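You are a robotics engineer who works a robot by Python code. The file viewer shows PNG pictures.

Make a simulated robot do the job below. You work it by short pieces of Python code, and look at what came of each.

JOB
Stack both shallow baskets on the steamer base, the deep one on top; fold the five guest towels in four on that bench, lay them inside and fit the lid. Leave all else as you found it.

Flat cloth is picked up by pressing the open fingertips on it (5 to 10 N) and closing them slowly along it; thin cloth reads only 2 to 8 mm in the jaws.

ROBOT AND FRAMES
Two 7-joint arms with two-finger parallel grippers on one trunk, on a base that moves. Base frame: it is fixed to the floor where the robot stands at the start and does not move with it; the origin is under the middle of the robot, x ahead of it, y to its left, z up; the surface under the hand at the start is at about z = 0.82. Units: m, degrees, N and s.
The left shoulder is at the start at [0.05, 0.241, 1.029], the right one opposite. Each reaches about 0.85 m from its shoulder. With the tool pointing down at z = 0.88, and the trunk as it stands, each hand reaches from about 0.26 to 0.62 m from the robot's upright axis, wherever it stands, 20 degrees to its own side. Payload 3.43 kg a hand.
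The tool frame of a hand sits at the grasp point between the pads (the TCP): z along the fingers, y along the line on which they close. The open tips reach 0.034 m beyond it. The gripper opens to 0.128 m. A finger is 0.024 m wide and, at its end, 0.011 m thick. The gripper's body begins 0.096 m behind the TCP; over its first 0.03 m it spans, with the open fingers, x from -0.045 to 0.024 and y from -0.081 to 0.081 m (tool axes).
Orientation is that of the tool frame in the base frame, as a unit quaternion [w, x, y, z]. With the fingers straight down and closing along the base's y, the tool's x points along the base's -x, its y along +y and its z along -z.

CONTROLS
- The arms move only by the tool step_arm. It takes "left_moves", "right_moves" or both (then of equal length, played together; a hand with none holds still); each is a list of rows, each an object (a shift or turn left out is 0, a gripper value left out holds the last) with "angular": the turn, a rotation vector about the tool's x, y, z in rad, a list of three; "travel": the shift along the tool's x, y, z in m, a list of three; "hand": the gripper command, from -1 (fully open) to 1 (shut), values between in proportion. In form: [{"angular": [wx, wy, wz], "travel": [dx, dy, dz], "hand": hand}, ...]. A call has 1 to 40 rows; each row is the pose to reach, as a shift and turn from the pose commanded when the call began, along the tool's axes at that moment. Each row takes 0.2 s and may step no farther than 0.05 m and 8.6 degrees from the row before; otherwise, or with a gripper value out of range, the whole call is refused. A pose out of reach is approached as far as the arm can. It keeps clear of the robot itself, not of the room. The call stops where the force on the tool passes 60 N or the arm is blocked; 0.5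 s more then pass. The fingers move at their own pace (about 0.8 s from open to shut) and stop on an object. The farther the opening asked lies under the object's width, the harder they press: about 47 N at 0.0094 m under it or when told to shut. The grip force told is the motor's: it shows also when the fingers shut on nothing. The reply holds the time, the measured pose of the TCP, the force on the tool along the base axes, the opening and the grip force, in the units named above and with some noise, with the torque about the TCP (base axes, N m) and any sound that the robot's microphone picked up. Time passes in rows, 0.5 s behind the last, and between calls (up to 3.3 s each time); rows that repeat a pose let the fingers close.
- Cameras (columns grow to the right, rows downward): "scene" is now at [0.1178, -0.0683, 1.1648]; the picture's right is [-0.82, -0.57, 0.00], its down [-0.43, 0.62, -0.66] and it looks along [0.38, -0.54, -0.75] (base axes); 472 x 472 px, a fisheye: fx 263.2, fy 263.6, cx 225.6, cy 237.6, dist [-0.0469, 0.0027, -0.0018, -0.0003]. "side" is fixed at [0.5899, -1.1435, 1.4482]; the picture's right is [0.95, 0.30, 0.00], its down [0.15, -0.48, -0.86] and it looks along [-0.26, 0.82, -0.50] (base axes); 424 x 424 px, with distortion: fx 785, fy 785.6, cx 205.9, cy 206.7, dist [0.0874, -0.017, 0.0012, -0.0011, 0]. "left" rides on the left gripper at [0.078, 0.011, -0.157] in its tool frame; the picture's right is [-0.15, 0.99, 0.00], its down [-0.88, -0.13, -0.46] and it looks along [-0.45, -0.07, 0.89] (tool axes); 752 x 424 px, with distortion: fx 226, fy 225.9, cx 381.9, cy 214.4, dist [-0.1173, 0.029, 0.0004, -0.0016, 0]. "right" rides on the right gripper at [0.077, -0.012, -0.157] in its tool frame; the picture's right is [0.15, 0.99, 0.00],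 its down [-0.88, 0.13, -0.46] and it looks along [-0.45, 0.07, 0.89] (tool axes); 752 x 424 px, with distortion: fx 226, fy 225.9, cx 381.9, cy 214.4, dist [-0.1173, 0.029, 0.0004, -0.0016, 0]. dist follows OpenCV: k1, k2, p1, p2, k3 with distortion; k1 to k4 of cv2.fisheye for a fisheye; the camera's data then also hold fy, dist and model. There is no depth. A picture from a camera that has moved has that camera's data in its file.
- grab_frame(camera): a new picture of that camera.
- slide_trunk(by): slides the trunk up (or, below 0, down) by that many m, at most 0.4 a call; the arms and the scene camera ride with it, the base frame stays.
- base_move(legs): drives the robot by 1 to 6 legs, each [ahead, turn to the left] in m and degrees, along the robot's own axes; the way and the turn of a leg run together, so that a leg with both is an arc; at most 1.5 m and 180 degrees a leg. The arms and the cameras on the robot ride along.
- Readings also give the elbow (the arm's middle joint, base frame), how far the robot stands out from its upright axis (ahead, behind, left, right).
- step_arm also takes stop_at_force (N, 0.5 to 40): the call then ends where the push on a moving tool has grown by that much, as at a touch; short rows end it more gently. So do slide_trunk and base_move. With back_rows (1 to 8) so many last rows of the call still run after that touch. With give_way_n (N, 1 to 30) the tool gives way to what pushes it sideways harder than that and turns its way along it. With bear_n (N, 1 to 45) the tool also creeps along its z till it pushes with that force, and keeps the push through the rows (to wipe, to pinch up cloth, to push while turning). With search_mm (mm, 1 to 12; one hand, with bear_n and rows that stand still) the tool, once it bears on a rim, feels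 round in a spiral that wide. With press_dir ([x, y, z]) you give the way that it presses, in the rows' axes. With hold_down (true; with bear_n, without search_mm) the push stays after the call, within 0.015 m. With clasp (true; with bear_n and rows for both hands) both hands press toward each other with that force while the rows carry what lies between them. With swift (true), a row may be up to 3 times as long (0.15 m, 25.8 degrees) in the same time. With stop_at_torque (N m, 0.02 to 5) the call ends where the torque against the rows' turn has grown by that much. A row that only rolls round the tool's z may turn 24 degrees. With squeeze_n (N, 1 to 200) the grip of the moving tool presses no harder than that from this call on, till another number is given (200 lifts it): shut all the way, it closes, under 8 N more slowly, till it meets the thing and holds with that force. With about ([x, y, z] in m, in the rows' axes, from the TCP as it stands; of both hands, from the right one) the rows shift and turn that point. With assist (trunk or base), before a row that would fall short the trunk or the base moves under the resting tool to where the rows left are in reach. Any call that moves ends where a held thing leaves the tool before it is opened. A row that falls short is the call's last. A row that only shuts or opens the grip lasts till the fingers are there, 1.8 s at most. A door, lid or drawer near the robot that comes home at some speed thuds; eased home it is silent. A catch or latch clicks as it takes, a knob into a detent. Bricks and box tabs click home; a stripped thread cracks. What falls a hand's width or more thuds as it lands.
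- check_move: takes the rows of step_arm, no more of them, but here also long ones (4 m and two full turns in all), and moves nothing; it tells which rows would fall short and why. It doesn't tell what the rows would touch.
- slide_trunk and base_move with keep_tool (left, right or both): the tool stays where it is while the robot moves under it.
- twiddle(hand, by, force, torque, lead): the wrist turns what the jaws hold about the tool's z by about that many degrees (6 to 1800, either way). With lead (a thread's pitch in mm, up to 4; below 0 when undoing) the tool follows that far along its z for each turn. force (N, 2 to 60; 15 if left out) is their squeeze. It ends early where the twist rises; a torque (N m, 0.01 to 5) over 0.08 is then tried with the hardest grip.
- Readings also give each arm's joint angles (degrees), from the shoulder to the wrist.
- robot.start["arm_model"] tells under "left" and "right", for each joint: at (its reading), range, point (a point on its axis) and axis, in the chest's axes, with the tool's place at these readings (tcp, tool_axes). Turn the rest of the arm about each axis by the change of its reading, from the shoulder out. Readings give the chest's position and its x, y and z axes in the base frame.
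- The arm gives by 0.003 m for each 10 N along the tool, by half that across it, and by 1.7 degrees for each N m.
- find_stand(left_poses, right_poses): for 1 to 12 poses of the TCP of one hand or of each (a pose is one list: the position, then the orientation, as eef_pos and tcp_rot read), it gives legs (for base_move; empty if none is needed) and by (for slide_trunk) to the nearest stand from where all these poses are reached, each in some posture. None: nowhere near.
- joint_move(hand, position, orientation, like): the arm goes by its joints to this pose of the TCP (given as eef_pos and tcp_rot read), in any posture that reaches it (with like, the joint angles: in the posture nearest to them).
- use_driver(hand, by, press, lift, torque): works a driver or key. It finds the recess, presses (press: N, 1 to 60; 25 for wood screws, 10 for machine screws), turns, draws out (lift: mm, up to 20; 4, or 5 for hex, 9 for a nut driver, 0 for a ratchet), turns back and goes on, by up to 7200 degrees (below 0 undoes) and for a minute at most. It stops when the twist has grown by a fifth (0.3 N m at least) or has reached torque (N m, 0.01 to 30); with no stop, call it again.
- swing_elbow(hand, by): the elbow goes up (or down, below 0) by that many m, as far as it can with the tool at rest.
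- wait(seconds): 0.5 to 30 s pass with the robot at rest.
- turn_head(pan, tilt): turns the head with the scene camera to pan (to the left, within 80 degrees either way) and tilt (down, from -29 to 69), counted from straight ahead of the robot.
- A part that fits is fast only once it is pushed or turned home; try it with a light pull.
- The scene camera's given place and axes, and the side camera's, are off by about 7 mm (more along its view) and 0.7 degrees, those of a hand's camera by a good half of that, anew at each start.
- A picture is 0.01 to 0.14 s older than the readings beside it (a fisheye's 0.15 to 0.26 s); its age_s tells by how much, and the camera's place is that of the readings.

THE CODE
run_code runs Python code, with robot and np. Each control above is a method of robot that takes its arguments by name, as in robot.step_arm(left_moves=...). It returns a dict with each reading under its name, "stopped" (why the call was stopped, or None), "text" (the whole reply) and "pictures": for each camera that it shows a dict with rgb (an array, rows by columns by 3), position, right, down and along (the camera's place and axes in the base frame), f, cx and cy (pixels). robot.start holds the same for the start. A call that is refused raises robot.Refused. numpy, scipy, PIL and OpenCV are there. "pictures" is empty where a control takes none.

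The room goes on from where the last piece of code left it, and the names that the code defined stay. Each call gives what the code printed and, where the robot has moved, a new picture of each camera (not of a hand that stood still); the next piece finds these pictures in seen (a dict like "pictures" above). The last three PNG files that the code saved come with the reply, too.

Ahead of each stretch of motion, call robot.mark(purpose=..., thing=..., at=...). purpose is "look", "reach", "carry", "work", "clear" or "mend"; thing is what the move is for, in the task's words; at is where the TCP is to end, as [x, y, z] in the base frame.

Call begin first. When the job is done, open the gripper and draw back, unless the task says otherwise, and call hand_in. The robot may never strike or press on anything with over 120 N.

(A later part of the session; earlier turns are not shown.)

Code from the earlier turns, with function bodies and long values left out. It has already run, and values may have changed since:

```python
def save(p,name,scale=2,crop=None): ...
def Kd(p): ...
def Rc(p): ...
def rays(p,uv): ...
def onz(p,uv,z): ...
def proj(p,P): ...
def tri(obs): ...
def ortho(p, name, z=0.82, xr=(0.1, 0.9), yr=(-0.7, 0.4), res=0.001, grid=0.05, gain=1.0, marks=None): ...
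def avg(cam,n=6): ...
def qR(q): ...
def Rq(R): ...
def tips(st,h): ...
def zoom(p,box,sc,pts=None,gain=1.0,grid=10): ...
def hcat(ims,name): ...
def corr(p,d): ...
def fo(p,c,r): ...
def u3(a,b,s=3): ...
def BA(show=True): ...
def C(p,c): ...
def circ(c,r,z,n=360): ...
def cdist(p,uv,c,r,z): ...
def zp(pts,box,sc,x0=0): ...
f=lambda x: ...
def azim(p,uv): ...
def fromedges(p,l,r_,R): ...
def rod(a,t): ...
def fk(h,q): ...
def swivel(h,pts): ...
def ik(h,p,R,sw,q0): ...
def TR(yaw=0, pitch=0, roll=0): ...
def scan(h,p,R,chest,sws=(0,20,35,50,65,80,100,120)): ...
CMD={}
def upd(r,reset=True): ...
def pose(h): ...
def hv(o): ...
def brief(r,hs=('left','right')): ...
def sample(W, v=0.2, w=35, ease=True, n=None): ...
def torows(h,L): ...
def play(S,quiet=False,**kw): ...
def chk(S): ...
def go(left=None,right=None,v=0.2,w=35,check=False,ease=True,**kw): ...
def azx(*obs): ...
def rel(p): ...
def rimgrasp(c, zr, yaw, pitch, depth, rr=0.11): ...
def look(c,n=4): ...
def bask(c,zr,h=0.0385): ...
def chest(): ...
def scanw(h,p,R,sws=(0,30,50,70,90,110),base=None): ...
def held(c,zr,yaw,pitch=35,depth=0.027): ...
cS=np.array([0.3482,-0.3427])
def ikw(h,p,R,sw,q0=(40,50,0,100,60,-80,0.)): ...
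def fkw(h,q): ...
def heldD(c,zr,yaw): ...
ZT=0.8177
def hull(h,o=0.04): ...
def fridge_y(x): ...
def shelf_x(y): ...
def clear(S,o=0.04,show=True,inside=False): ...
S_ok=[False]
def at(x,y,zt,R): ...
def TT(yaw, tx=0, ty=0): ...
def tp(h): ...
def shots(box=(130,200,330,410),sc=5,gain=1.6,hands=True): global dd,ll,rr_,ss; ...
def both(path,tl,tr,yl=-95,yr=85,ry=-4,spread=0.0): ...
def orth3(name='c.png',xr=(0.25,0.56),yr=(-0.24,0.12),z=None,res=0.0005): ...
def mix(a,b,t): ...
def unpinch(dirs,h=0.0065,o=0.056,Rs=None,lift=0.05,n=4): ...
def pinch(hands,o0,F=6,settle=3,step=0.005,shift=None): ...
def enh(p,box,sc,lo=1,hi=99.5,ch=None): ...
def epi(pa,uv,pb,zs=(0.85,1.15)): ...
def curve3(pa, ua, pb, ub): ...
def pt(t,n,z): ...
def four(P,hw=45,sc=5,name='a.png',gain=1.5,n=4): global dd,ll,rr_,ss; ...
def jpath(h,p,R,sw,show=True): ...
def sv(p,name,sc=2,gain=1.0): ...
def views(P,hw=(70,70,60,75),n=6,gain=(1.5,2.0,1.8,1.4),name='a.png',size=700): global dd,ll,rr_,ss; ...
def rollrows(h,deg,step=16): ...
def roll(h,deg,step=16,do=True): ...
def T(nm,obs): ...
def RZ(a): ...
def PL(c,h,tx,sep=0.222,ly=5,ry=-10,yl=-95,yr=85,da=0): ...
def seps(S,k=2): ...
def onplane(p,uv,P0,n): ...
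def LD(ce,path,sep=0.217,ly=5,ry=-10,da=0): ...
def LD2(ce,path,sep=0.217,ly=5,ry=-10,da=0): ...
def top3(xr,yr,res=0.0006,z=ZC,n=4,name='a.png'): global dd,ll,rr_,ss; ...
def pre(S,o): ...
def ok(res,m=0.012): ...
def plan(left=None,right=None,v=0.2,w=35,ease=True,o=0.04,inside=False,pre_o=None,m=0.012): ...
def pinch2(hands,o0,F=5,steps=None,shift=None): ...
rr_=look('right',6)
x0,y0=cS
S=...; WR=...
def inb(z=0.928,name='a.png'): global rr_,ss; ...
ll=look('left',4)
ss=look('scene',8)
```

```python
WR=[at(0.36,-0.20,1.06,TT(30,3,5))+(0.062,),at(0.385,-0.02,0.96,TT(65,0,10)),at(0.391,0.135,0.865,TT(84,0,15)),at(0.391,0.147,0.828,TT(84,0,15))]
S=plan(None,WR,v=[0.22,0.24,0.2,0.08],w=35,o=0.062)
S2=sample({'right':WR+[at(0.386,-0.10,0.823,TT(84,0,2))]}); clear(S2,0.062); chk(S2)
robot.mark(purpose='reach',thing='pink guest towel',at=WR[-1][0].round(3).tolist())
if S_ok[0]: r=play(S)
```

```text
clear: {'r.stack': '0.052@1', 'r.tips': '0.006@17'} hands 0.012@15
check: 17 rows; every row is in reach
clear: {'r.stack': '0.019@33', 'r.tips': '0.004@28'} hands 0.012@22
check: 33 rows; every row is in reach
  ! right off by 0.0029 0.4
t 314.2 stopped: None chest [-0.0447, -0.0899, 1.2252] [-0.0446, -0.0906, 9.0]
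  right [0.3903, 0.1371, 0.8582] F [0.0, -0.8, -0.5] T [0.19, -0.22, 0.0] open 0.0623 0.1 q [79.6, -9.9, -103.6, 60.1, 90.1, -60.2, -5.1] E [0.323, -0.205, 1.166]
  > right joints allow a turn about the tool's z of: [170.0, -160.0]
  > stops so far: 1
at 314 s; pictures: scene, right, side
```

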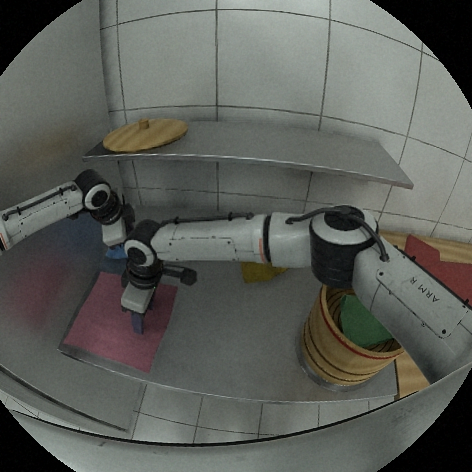

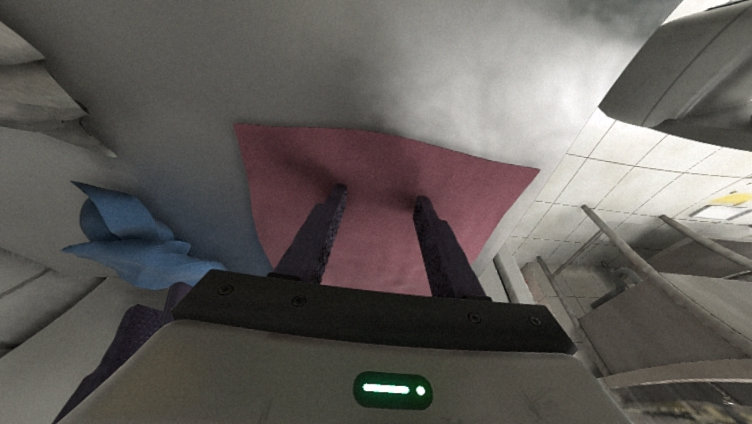

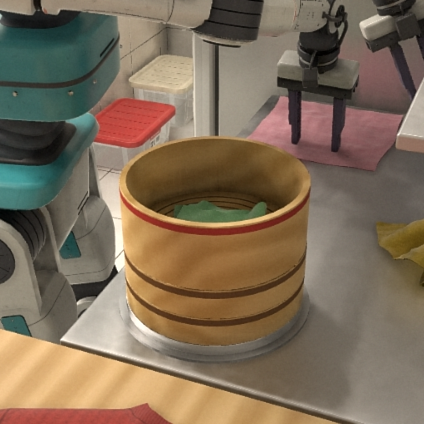

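```python
t=tp('right')
WR=[at(0.386,-0.099,t[2]-0.003,TT(84,0,2))]
S=sample({'right':WR},0.11,30); S={'right':[(*CMD['right'],None)]*3+S['right']}
robot.mark(purpose='work',thing='pink guest towel (slide it to the free middle)',at=WR[-1][0].round(3).tolist())
r=play(S,bear_n=5); print(tp('right'))
top3((0.22,0.56),(-0.2,0.14))
```

```text
t 317.8 stopped: None chest [-0.0451, -0.0895, 1.2252] [-0.0445, -0.0906, 9.0]
  right [0.386, -0.0964, 0.8553] F [0.3, 2.0, 7.9] T [-0.03, -0.05, 0.29] open 0.0623 0.1 q [85.4, 23.9, -109.0, 98.8, 82.2, -67.8, 1.7] E [0.343, -0.385, 1.195]
  > right joints allow a turn about the tool's z of: [170.0, -170.0]
  > stops so far: 1
[ 0.38616834 -0.09506115  0.82132679]
at 318 s; pictures: scene, right, side, a.png
```

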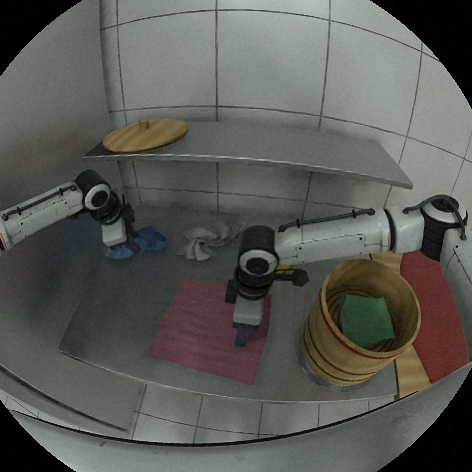

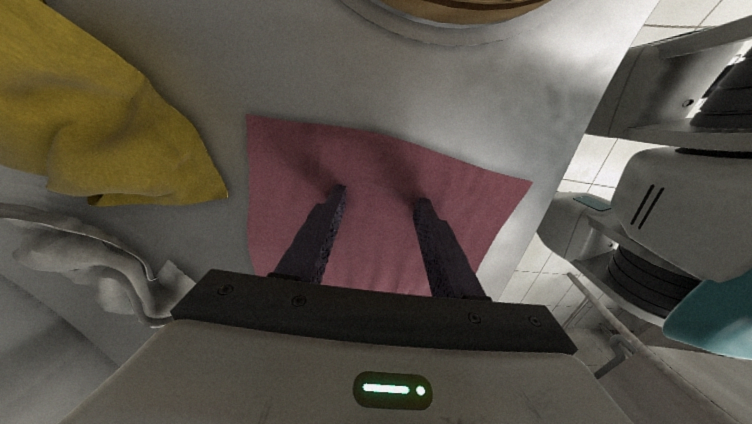

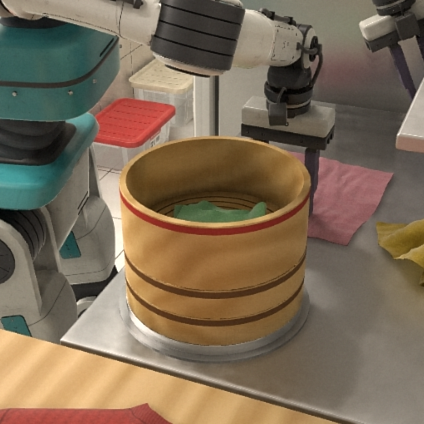

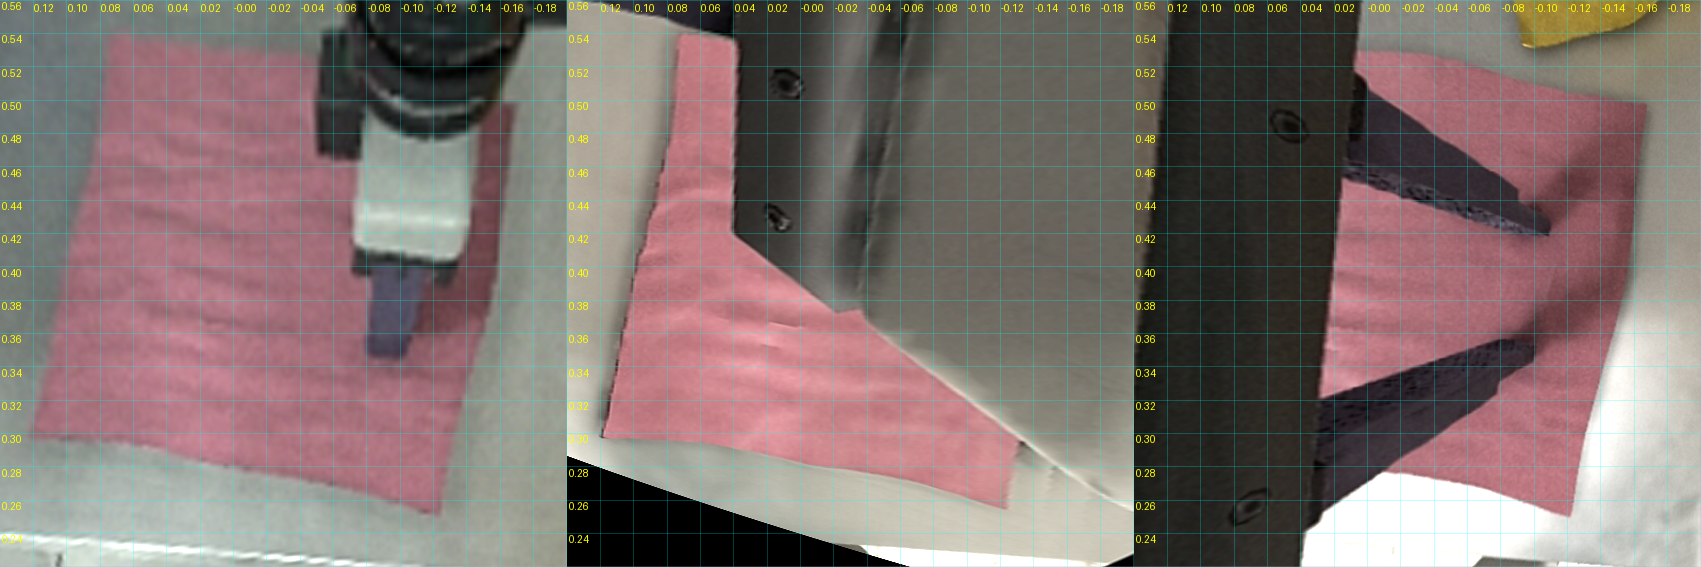

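```python
def hands_gap(S,o):
    from scipy.spatial.distance import cdist as cd
    n=len(next(iter(S.values()))); g=[]
    for i in range(n):
        P={}
        for h in('left','right'):
            p,R,oo=(S[h][i] if h in S else (*CMD[h],None)); P[h]=p+hull(h,o if oo is None else oo)[0]@R.T
        g.append(cd(P['left'],P['right']).min())
    return min(g)
_ok=ok
def plan(left=None,right=None,v=0.2,w=35,ease=True,o=0.04,inside=False,pre_o=None,m=0.012,mh=0.025):
    S=sample({h:L for h,L in(('left',left),('right',right)) if L},v,w,ease)
    if pre_o is not None: S=pre(S,pre_o)
    res=clear(S,o,inside=inside); c=chk(S); g=hands_gap(S,o)
    S_ok[0]='every row' in c['text'] and 'fall short' not in c['text'] and ok(res,m) and g>=mh
    if not S_ok[0]: print('NOT OK')
    return S
WL=[at(0.49,0.125,0.895,TT(-86,10))+(0.062,),at(0.418,0.056,0.86,TT(-99,1,-2)),at(0.411,0.048,0.8245,TT(-100,0,-2))]
S=plan(WL,None,v=[0.18,0.16,0.08],w=35,o=0.062)
robot.mark(purpose='reach',thing='pink guest towel (middle line)',at=WL[-1][0].round(3).tolist())
if S_ok[0]:
    r=play(S)
    robot.mark(purpose='work',thing='pink guest towel (first fold)',at=[0.41,0.05,0.98])
    r=pinch2(['left','right'],0.062,F=7,steps=[0.055,0.048,0.041,0.034,0.027,0.02,0.013]); print(tp('left'),tp('right'))
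    top3((0.22,0.56),(-0.2,0.14))
```

```text
clear: {'l.shelf': '0.059@1', 'l.tips': '0.006@10', 'l.elbowworst': '0.012@1'} hands 0.057@10
check: 10 rows; every row is in reach
t 320.2 stopped: None chest [-0.0452, -0.0896, 1.2249] [-0.0446, -0.0906, 9.0]
  left [0.4104, 0.0495, 0.8581] F [-2.3, -0.2, 1.1] T [0.12, -0.42, -0.1] open 0.0619 0.1 q [79.9, 21.5, -100.0, 86.4, 82.5, -74.3, -42.2] E [0.242, 0.294, 1.17]
  > left joints allow a turn about the tool's z of: [130.0, -220.0]
  > stops so far: 1
t 335.2 stopped: None chest [-0.0459, -0.09, 1.225] [-0.0446, -0.0906, 9.0]
  left [0.4109, 0.0501, 0.8558] F [-3.5, -1.2, 6.1] T [-0.17, -0.26, -0.06] open 0.0023 47.2 q [79.3, 21.6, -99.6, 86.1, 81.9, -74.3, -42.9] E [0.241, 0.294, 1.167]
  right [0.3858, -0.0989, 0.8553] F [0.7, 1.6, 8.6] T [0.02, -0.16, 0.09] open 0.0023 46.8 q [85.1, 24.2, -108.6, 98.9, 81.7, -68.4, 1.2] E [0.343, -0.386, 1.194]
  > left joints allow a turn about the tool's z of: [130.0, -220.0]
  > right joints allow a turn about the tool's z of: [170.0, -170.0]
  > stops so far: 1
pinch took 15.0
[0.41093312 0.04888994 0.82182156] [ 0.38605573 -0.09766135  0.82132353]
at 335 s; pictures: scene, right, left, side, a.png
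```

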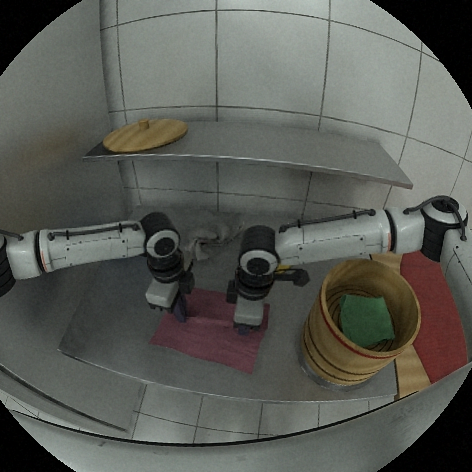

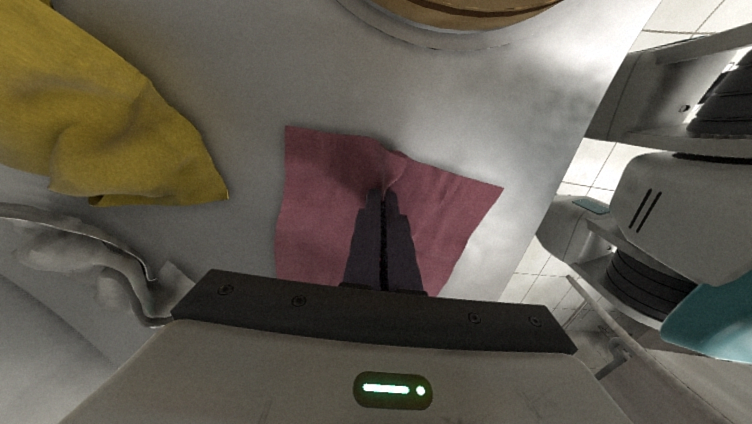

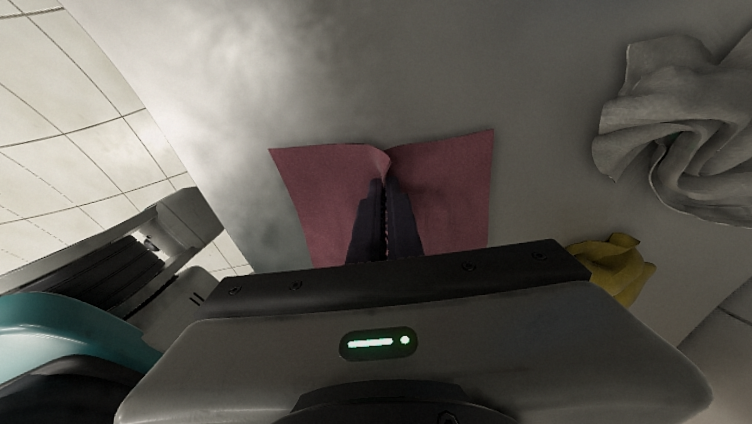

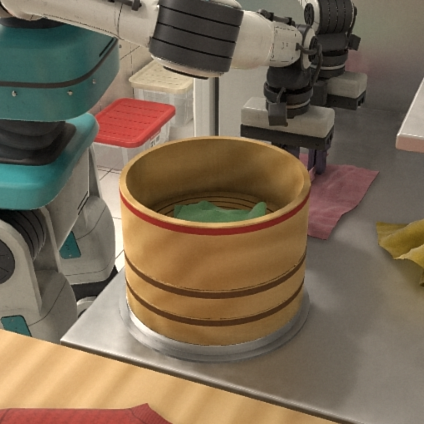

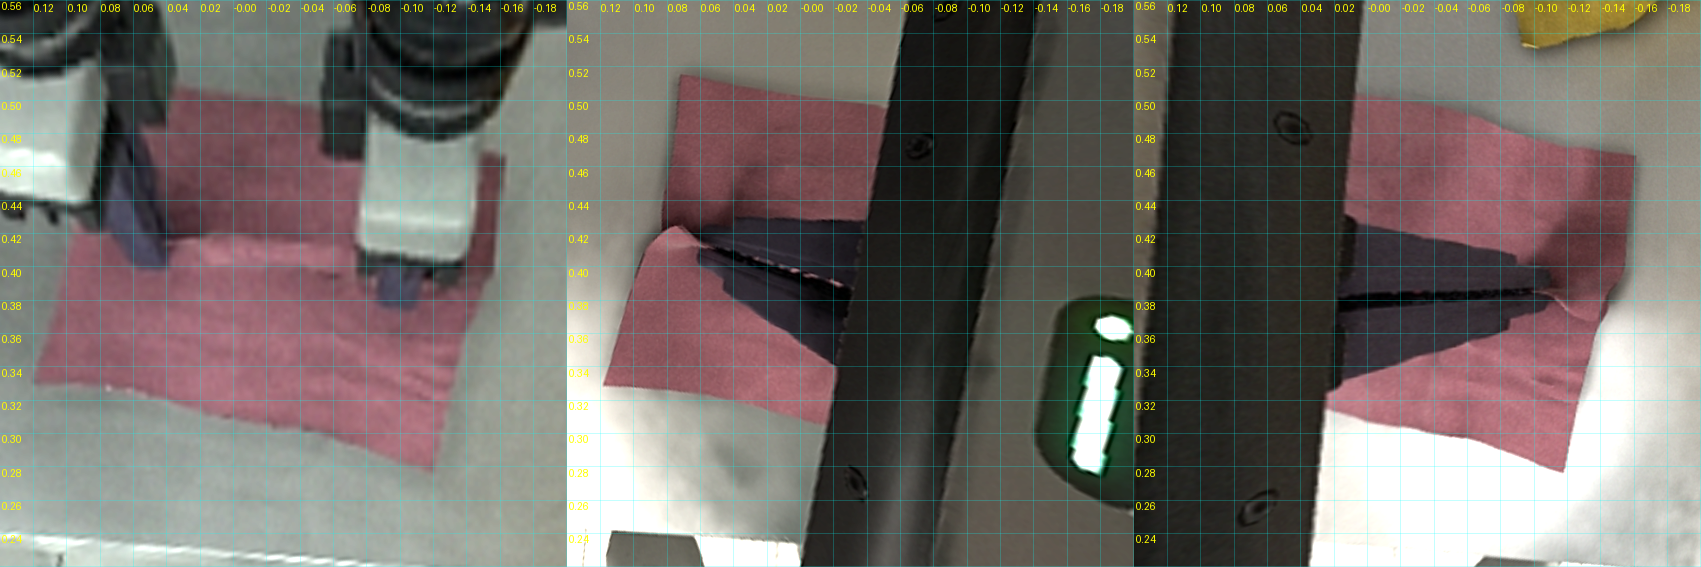

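```python
sep=np.linalg.norm(tp('left')[:2]-tp('right')[:2]); c0=(tp('left')[:2]+tp('right')[:2])/2; print(sep,c0)
def PP(c,h,tx,az,sep,ly=-2,ry=2,dyl=0,dyr=0):
    # az: azimuth of the fold's normal
    n=RZ(az)[:2,:2]@[0,1]; c=np.array(c)
    return at(*(c+n*sep/2),ZT+h,TT(-90+az+dyl,tx,ly)),at(*(c-n*sep/2),ZT+h,TT(90+az+dyr,tx,ry))
W=[PP(c0+[0.005,0],0.05,3,-9.5,sep,dyr=2),PP(c0+[0.03,0],0.11,10,-6,sep),PP([0.472,-0.026],0.125,18,-2,sep)]
W2=[PP([0.448,-0.026],0.10,23,-2,sep),PP([0.403,-0.026],0.058,27,-2,sep),PP([0.366,-0.026],0.016,28,-2,sep)]
S2=sample({'left':[w[0] for w in W+W2],'right':[w[1] for w in W+W2]}); clear(S2,0.03); chk(S2)
S=plan([w[0] for w in W],[w[1] for w in W],v=0.12,w=30,o=0.004)
if S_ok[0]:
    r=play(S); views([0.47,-0.026,0.89],hw=(80,80,75,70))
```

```text
0.14864778591760736 [ 0.39849442 -0.0243857 ]
clear: {'l.tips': '0.004@10', 'l.elbowworst': '0.010@10', 'r.stack': '0.023@10', 'r.tips': '0.003@10'} hands 0.060@1
check: 10 rows; every row is in reach
clear: {'l.tips': '0.015@1', 'l.elbowworst': '0.041@6', 'r.stack': '0.023@1', 'r.tips': '0.014@1'} hands 0.060@1
check: 8 rows; every row is in reach
  ! right off by 0.0033 0.5
t 337.4 stopped: None chest [-0.0446, -0.0898, 1.2226] [-0.0446, -0.0906, 9.0]
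  left [0.4647, 0.0501, 0.973] F [-2.8, -3.3, 0.0] T [0.04, -0.42, -0.1] open 0.0023 47.4 q [90.4, 25.7, -95.0, 96.3, 75.1, -75.3, -27.2] E [0.236, 0.314, 1.223]
  right [0.4597, -0.1029, 0.9722] F [0.6, 1.6, -2.6] T [0.11, -0.22, 0.08] open 0.0023 47.1 q [98.4, 26.8, -104.7, 104.0, 76.8, -74.8, 0.8] E [0.339, -0.4, 1.259]
  > left joints allow a turn about the tool's z of: [140.0, -230.0]
  > right joints allow a turn about the tool's z of: [190.0, -170.0]
  > stops so far: 1
at 338 s; pictures: scene, right, left, side, a.png
```

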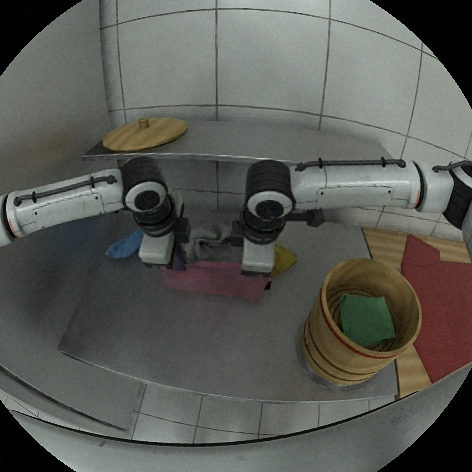

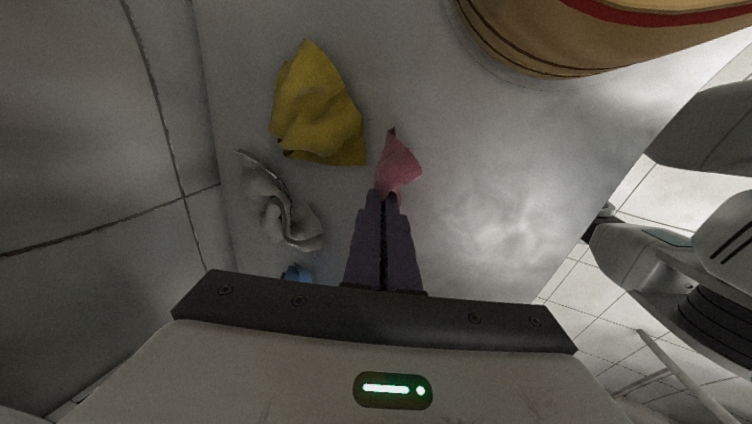

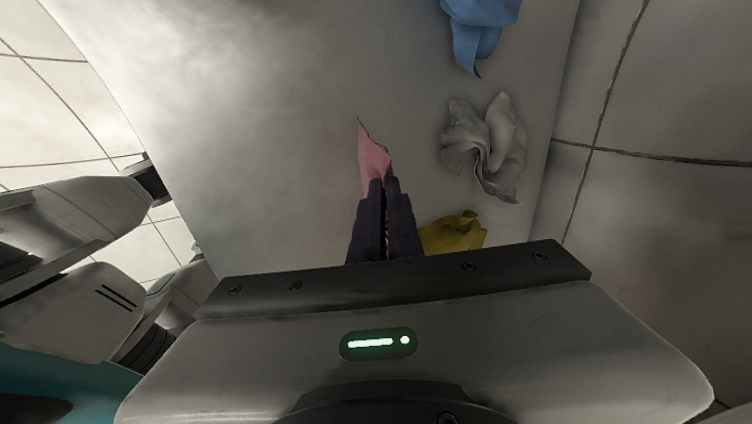

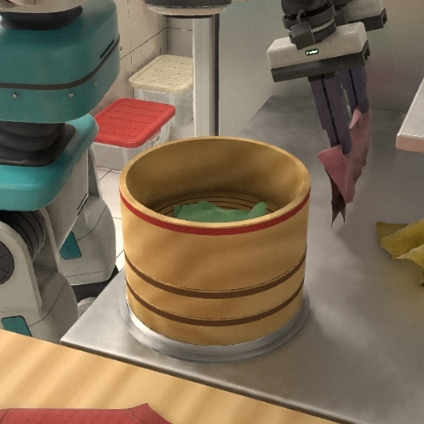

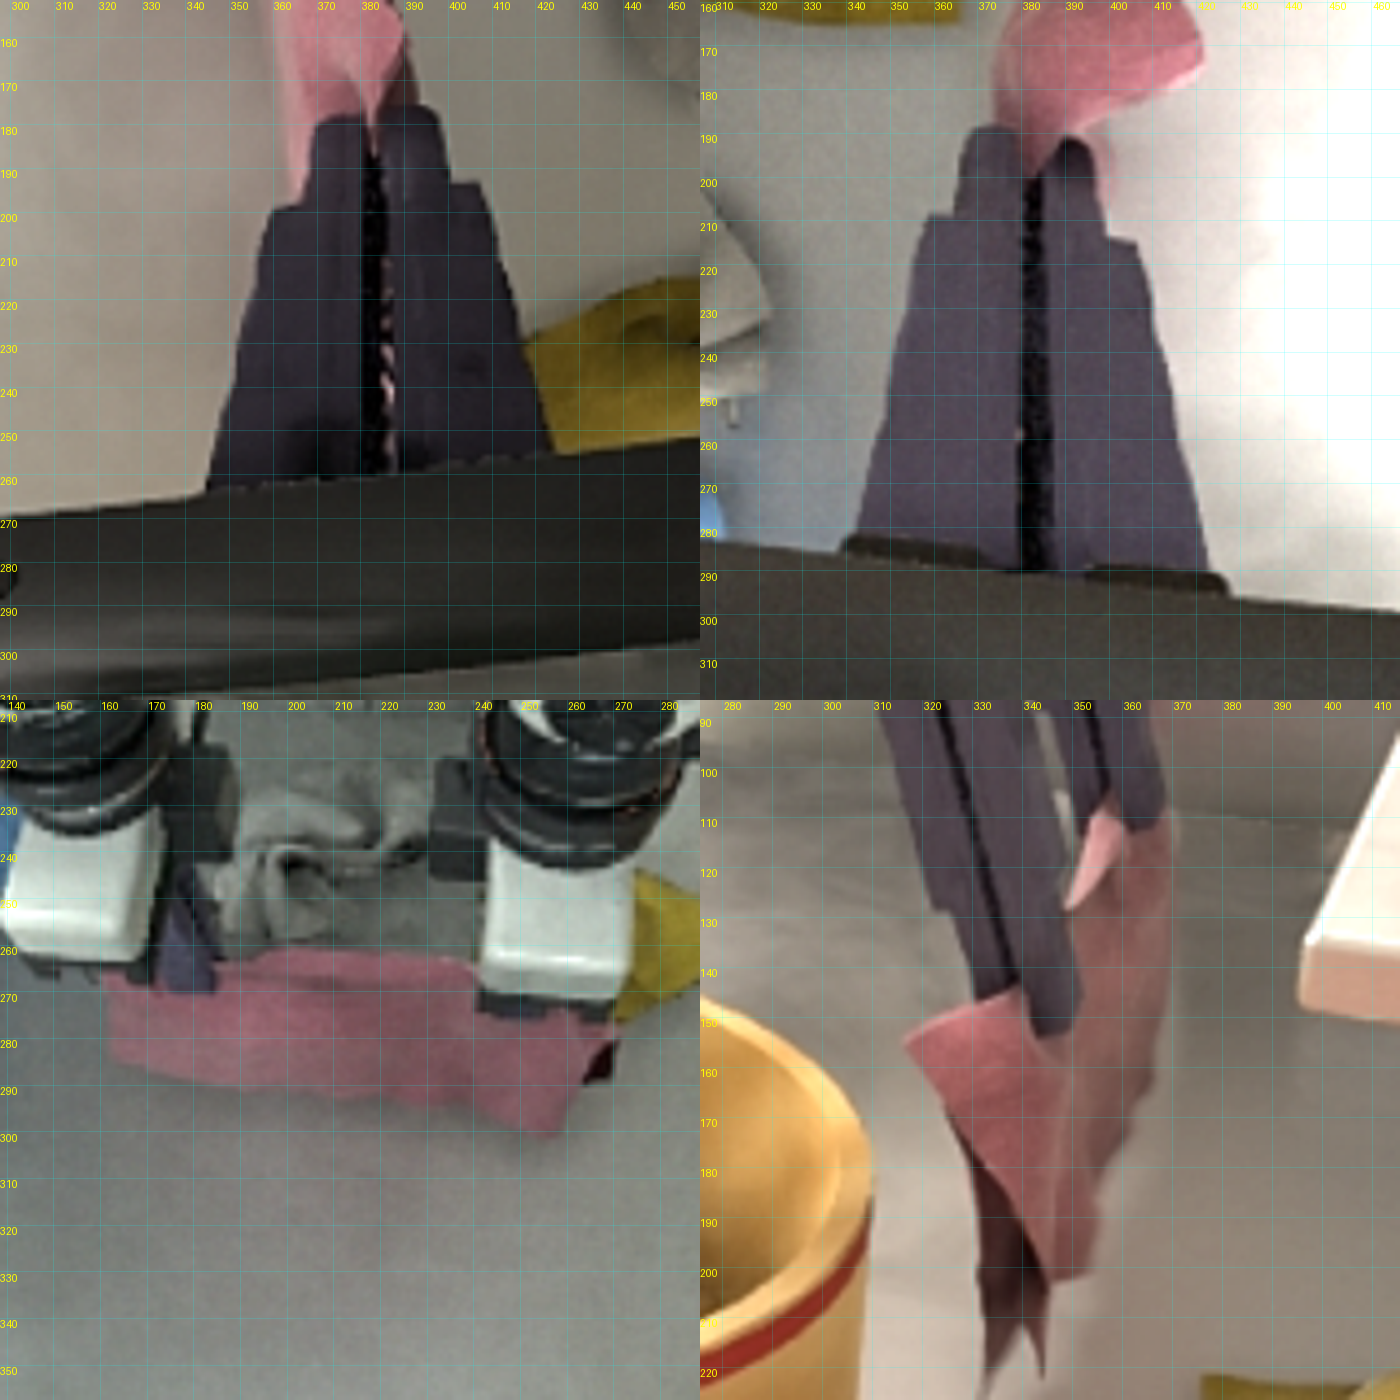

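```python
W2=[PP([0.445,-0.026],0.106,23,-2,sep),PP([0.398,-0.026],0.060,27,-2,sep),PP([0.358,-0.026],0.016,28,-2,sep)]
S=plan([w[0] for w in W2],[w[1] for w in W2],v=0.16,w=30,o=0.03)
if S_ok[0]:
    r=play(S); top3((0.29,0.53),(-0.2,0.16))
```

```text
clear: {'l.tips': '0.004@7', 'l.elbowworst': '0.008@7', 'r.stack': '0.026@7', 'r.tips': '0.003@7'} hands 0.061@7
check: 7 rows; every row is in reach
t 340.6 stopped: None chest [-0.0445, -0.0898, 1.2246] [-0.0446, -0.0906, 9.0]
  left [0.3443, 0.05, 0.8614] F [-1.0, -1.2, -0.1] T [0.12, -0.06, -0.09] open 0.0023 47.2 q [75.5, 33.1, -108.1, 123.8, 36.1, -74.3, 2.9] E [0.203, 0.347, 1.151]
  right [0.3391, -0.1016, 0.8623] F [0.0, 0.7, -2.9] T [0.25, -0.43, 0.17] open 0.0023 47.1 q [84.6, 19.3, -118.2, 124.0, 42.4, -81.8, 37.5] E [0.347, -0.361, 1.187]
  > left joints allow a turn about the tool's z of: [210.0, -240.0]
  > right joints allow a turn about the tool's z of: [210.0, -240.0]
  > stops so far: 1
at 341 s; pictures: scene, right, left, side, a.png
```

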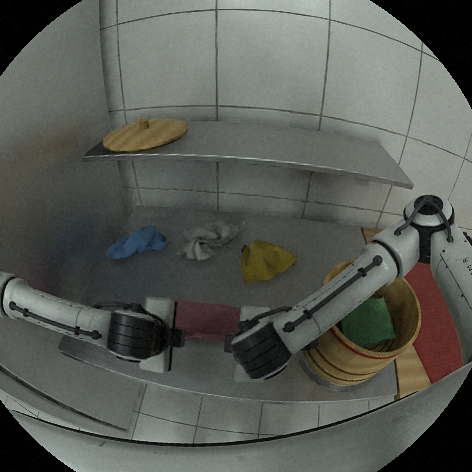

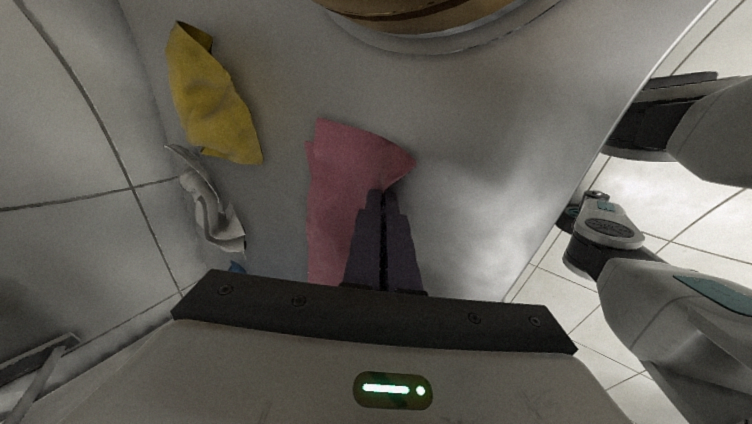

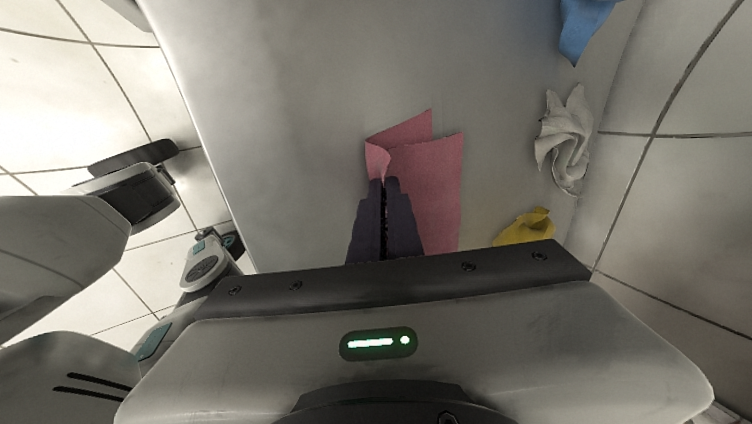

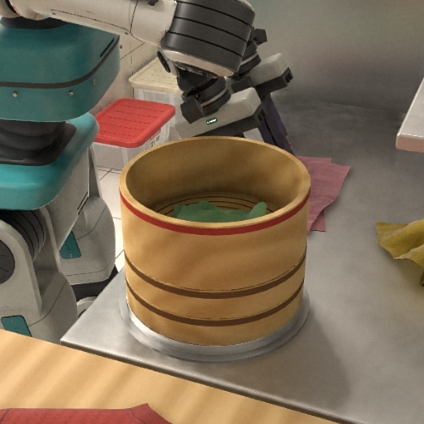

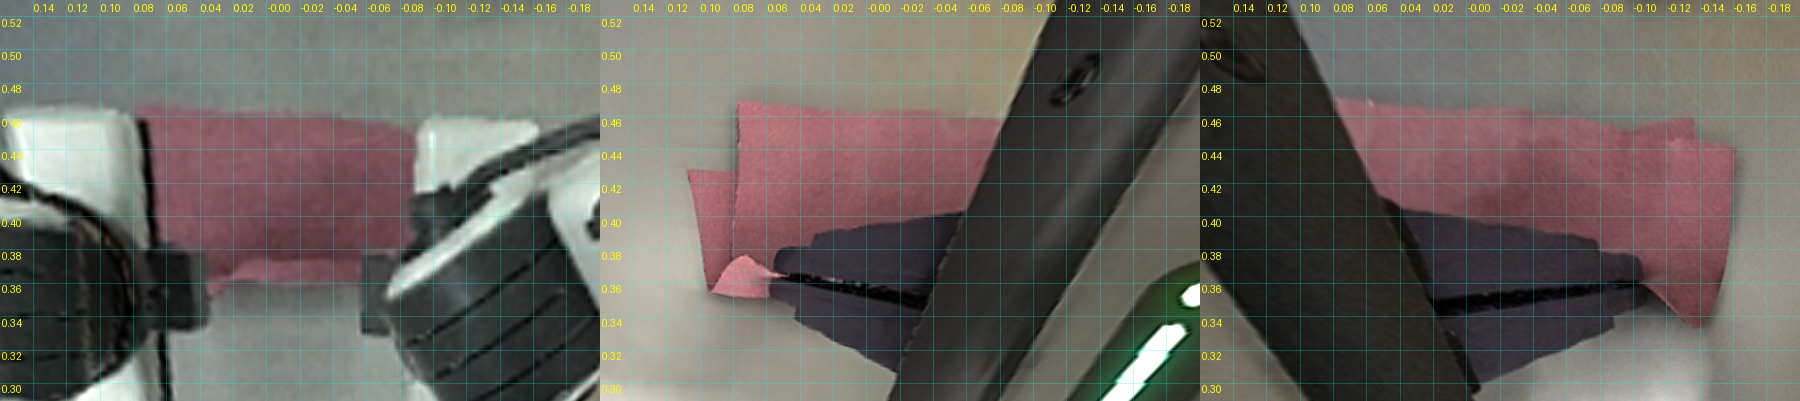

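```python
W=[PP([0.40,-0.026],0.07,24,-2,sep),PP([0.445,-0.026],0.115,16,-2,sep+0.001),PP([0.468,-0.026],0.135,10,-2,sep+0.002)]
S=plan([w[0] for w in W],[w[1] for w in W],v=0.14,w=30,o=0.004)
robot.mark(purpose='mend',thing='pink guest towel (skewed layers)',at=W[-1][0][0].round(3).tolist())
if S_ok[0]: r=play(S)
```

```text
clear: {'l.tips': '0.022@1', 'l.elbowworst': '0.009@1', 'r.stack': '0.027@1', 'r.tips': '0.021@1'} hands 0.061@1
check: 8 rows; every row is in reach
t 342.6 stopped: None chest [-0.0447, -0.0898, 1.2245] [-0.0446, -0.0906, 9.0]
  left [0.4646, 0.0512, 0.984] F [-3.2, -2.7, -0.9] T [0.03, -0.6, -0.15] open 0.0023 46.7 q [91.2, 22.6, -93.1, 88.2, 84.0, -80.4, -34.1] E [0.244, 0.3, 1.23]
  right [0.4593, -0.1017, 0.9852] F [1.1, 2.8, -2.6] T [-0.03, -0.24, -0.08] open 0.0023 47.4 q [98.5, 26.4, -102.1, 97.9, 86.6, -76.8, -7.3] E [0.339, -0.398, 1.263]
  > left joints allow a turn about the tool's z of: [130.0, -210.0]
  > right joints allow a turn about the tool's z of: [180.0, -160.0]
  > stops so far: 1
at 343 s; pictures: scene, right, left, side
```

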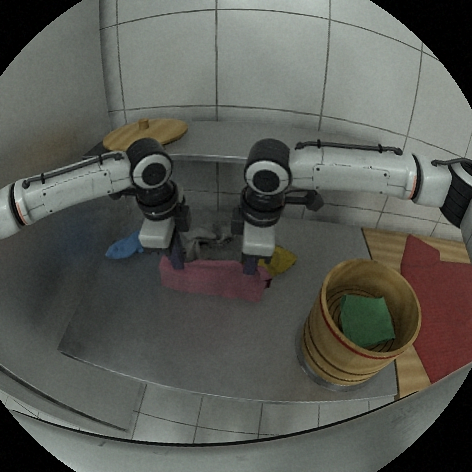

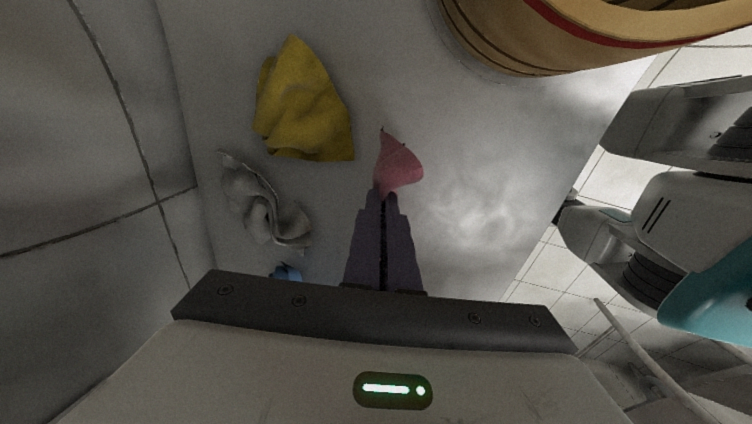

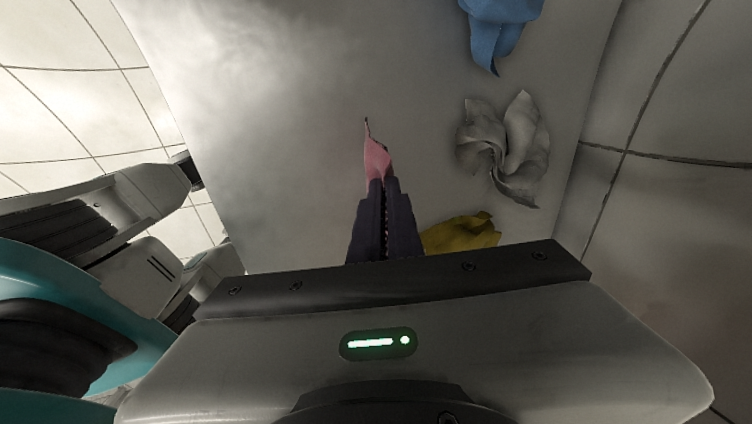

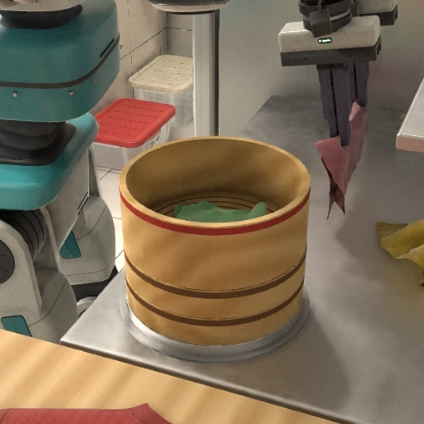

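```python
ll=look('left',8); rr_=look('right',8); ss=look('scene',10); dd=look('side',6)
zoom(ss,(145,245,285,320),9,None,2.4).save('a.png')
hcat([zoom(ll,(335,100,415,200),7,None,1.7),zoom(rr_,(355,110,435,210),7,None,1.7),zoom(dd,(305,90,385,235),4.8,None,1.7)],'b.png')
```

```text
at 344 s; pictures: a.png, b.png
```

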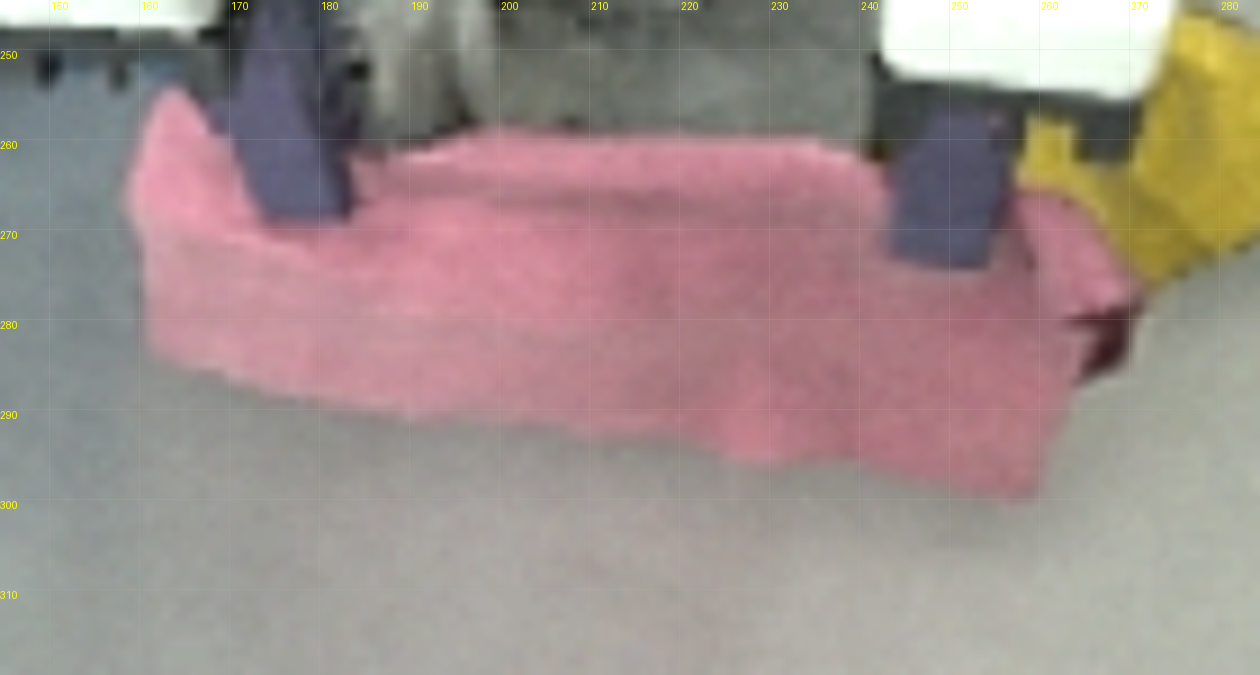

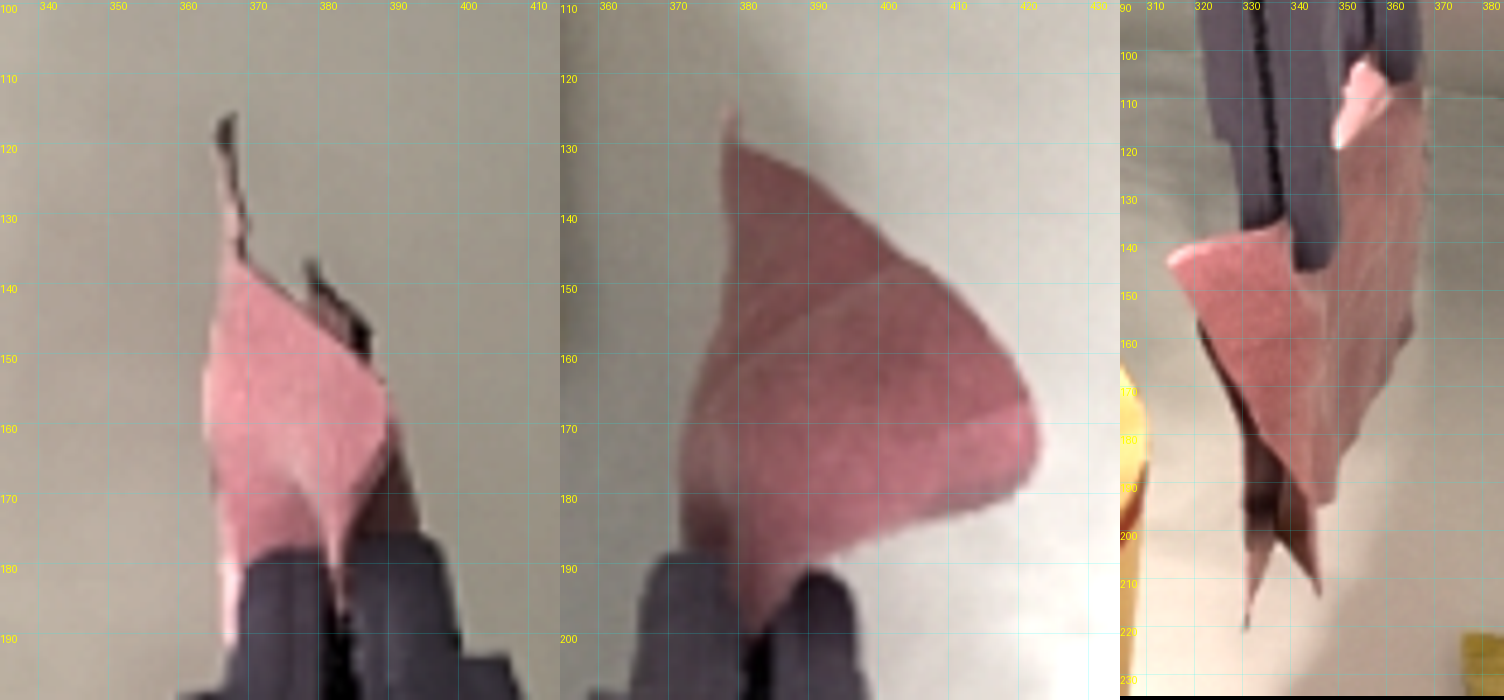

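```python
T('near-left',[(ll,(367,116)),(ss,(161,283))])
T('near-right',[(dd,(331,221)),(ss,(258.5,299.5))])
T('far-right',[(dd,(346.5,214)),(rr_,(379,124))])
T('far-left?',[(dd,(365.5,158)),(ll,(379,137))])
print(tp('left'),tp('right'))
print(onplane(ss,[(161,283),(175,288),(190,290.5),(210,293),(228,296),(245,297.5),(258.5,299.5)],[0.465,-0.026,1],np.array([1,-0.035,0])).round(3))
```

```text
near-left [0.4774 0.1087 0.8676] [0.0001 0.0001] | ll [367. 116.] rr [370.4 289.5] ss [161. 283.] dd [361.7 135.4]
near-right [ 0.4678 -0.1336  0.8359] [0.0003 0.0003] | ll [388.2 262.8] rr [398.9 141.3] ss [258.6 299.6] dd [331.2 220.9]
far-right [ 0.4913 -0.1551  0.8643] [0.0002 0.0002] | ll [406.8 279.3] rr [378.8 124. ] ss [268.3 285.5] dd [346.4 214. ]
far-left? [0.4903 0.0782 0.8409] [0.0002 0.0002] | ll [379.2 137. ] rr [368.  264.4] ss [175.3 286.4] dd [365.4 158. ]
[0.47037581 0.05000413 0.95051553] [ 0.46535865 -0.10037517  0.95177041]
[[ 0.47   0.105  0.878]
 [ 0.468  0.071  0.864]
 [ 0.467  0.034  0.86 ]
 [ 0.465 -0.015  0.858]
 [ 0.464 -0.058  0.852]
 [ 0.462 -0.099  0.851]
 [ 0.461 -0.132  0.846]]
at 344 s; pictures: none, as the robot has not moved
```

```python
sep2=sep+0.001
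W=[PP([0.405,-0.026],0.130,0,-12,sep2,0,0),PP([0.400,-0.026],0.118,0,-10,sep2,0,0),PP([0.400,-0.026],0.094,0,8,sep2,0,0),PP([0.400,-0.026],0.066,0,-4,sep2,0,0)]
S=plan([w[0] for w in W],[w[1] for w in W],v=[0.08,0.03,0.07,0.06],w=30,o=0.004)
robot.mark(purpose='mend',thing='pink guest towel (spread it flat again)',at=W[-1][0][0].round(3).tolist())
if S_ok[0]:
    r=play(S); views([0.40,-0.026,0.85],hw=(110,110,75,70))
```

```text
clear: {'l.elbowworst': '0.050@11'} hands 0.052@9
check: 14 rows; every row is in reach
  ! left off by 0.003 0.8
t 347.2 stopped: None chest [-0.0446, -0.0898, 1.2238] [-0.0446, -0.0906, 9.0]
  left [0.4053, 0.0496, 0.9149] F [-1.4, -1.7, 0.6] T [-0.01, -0.31, -0.14] open 0.0023 47.0 q [86.1, 22.4, -98.0, 91.0, 86.7, -80.5, -32.9] E [0.244, 0.299, 1.201]
  right [0.3942, -0.1008, 0.9161] F [1.6, 1.2, -2.0] T [0.11, 0.03, 0.41] open 0.0023 46.6 q [91.8, 24.6, -105.2, 100.2, 89.1, -75.3, -2.0] E [0.344, -0.388, 1.228]
  > left joints allow a turn about the tool's z of: [130.0, -200.0]
  > right joints allow a turn about the tool's z of: [170.0, -170.0]
  > stops so far: 1
at 347 s; pictures: scene, right, left, side, a.png
```

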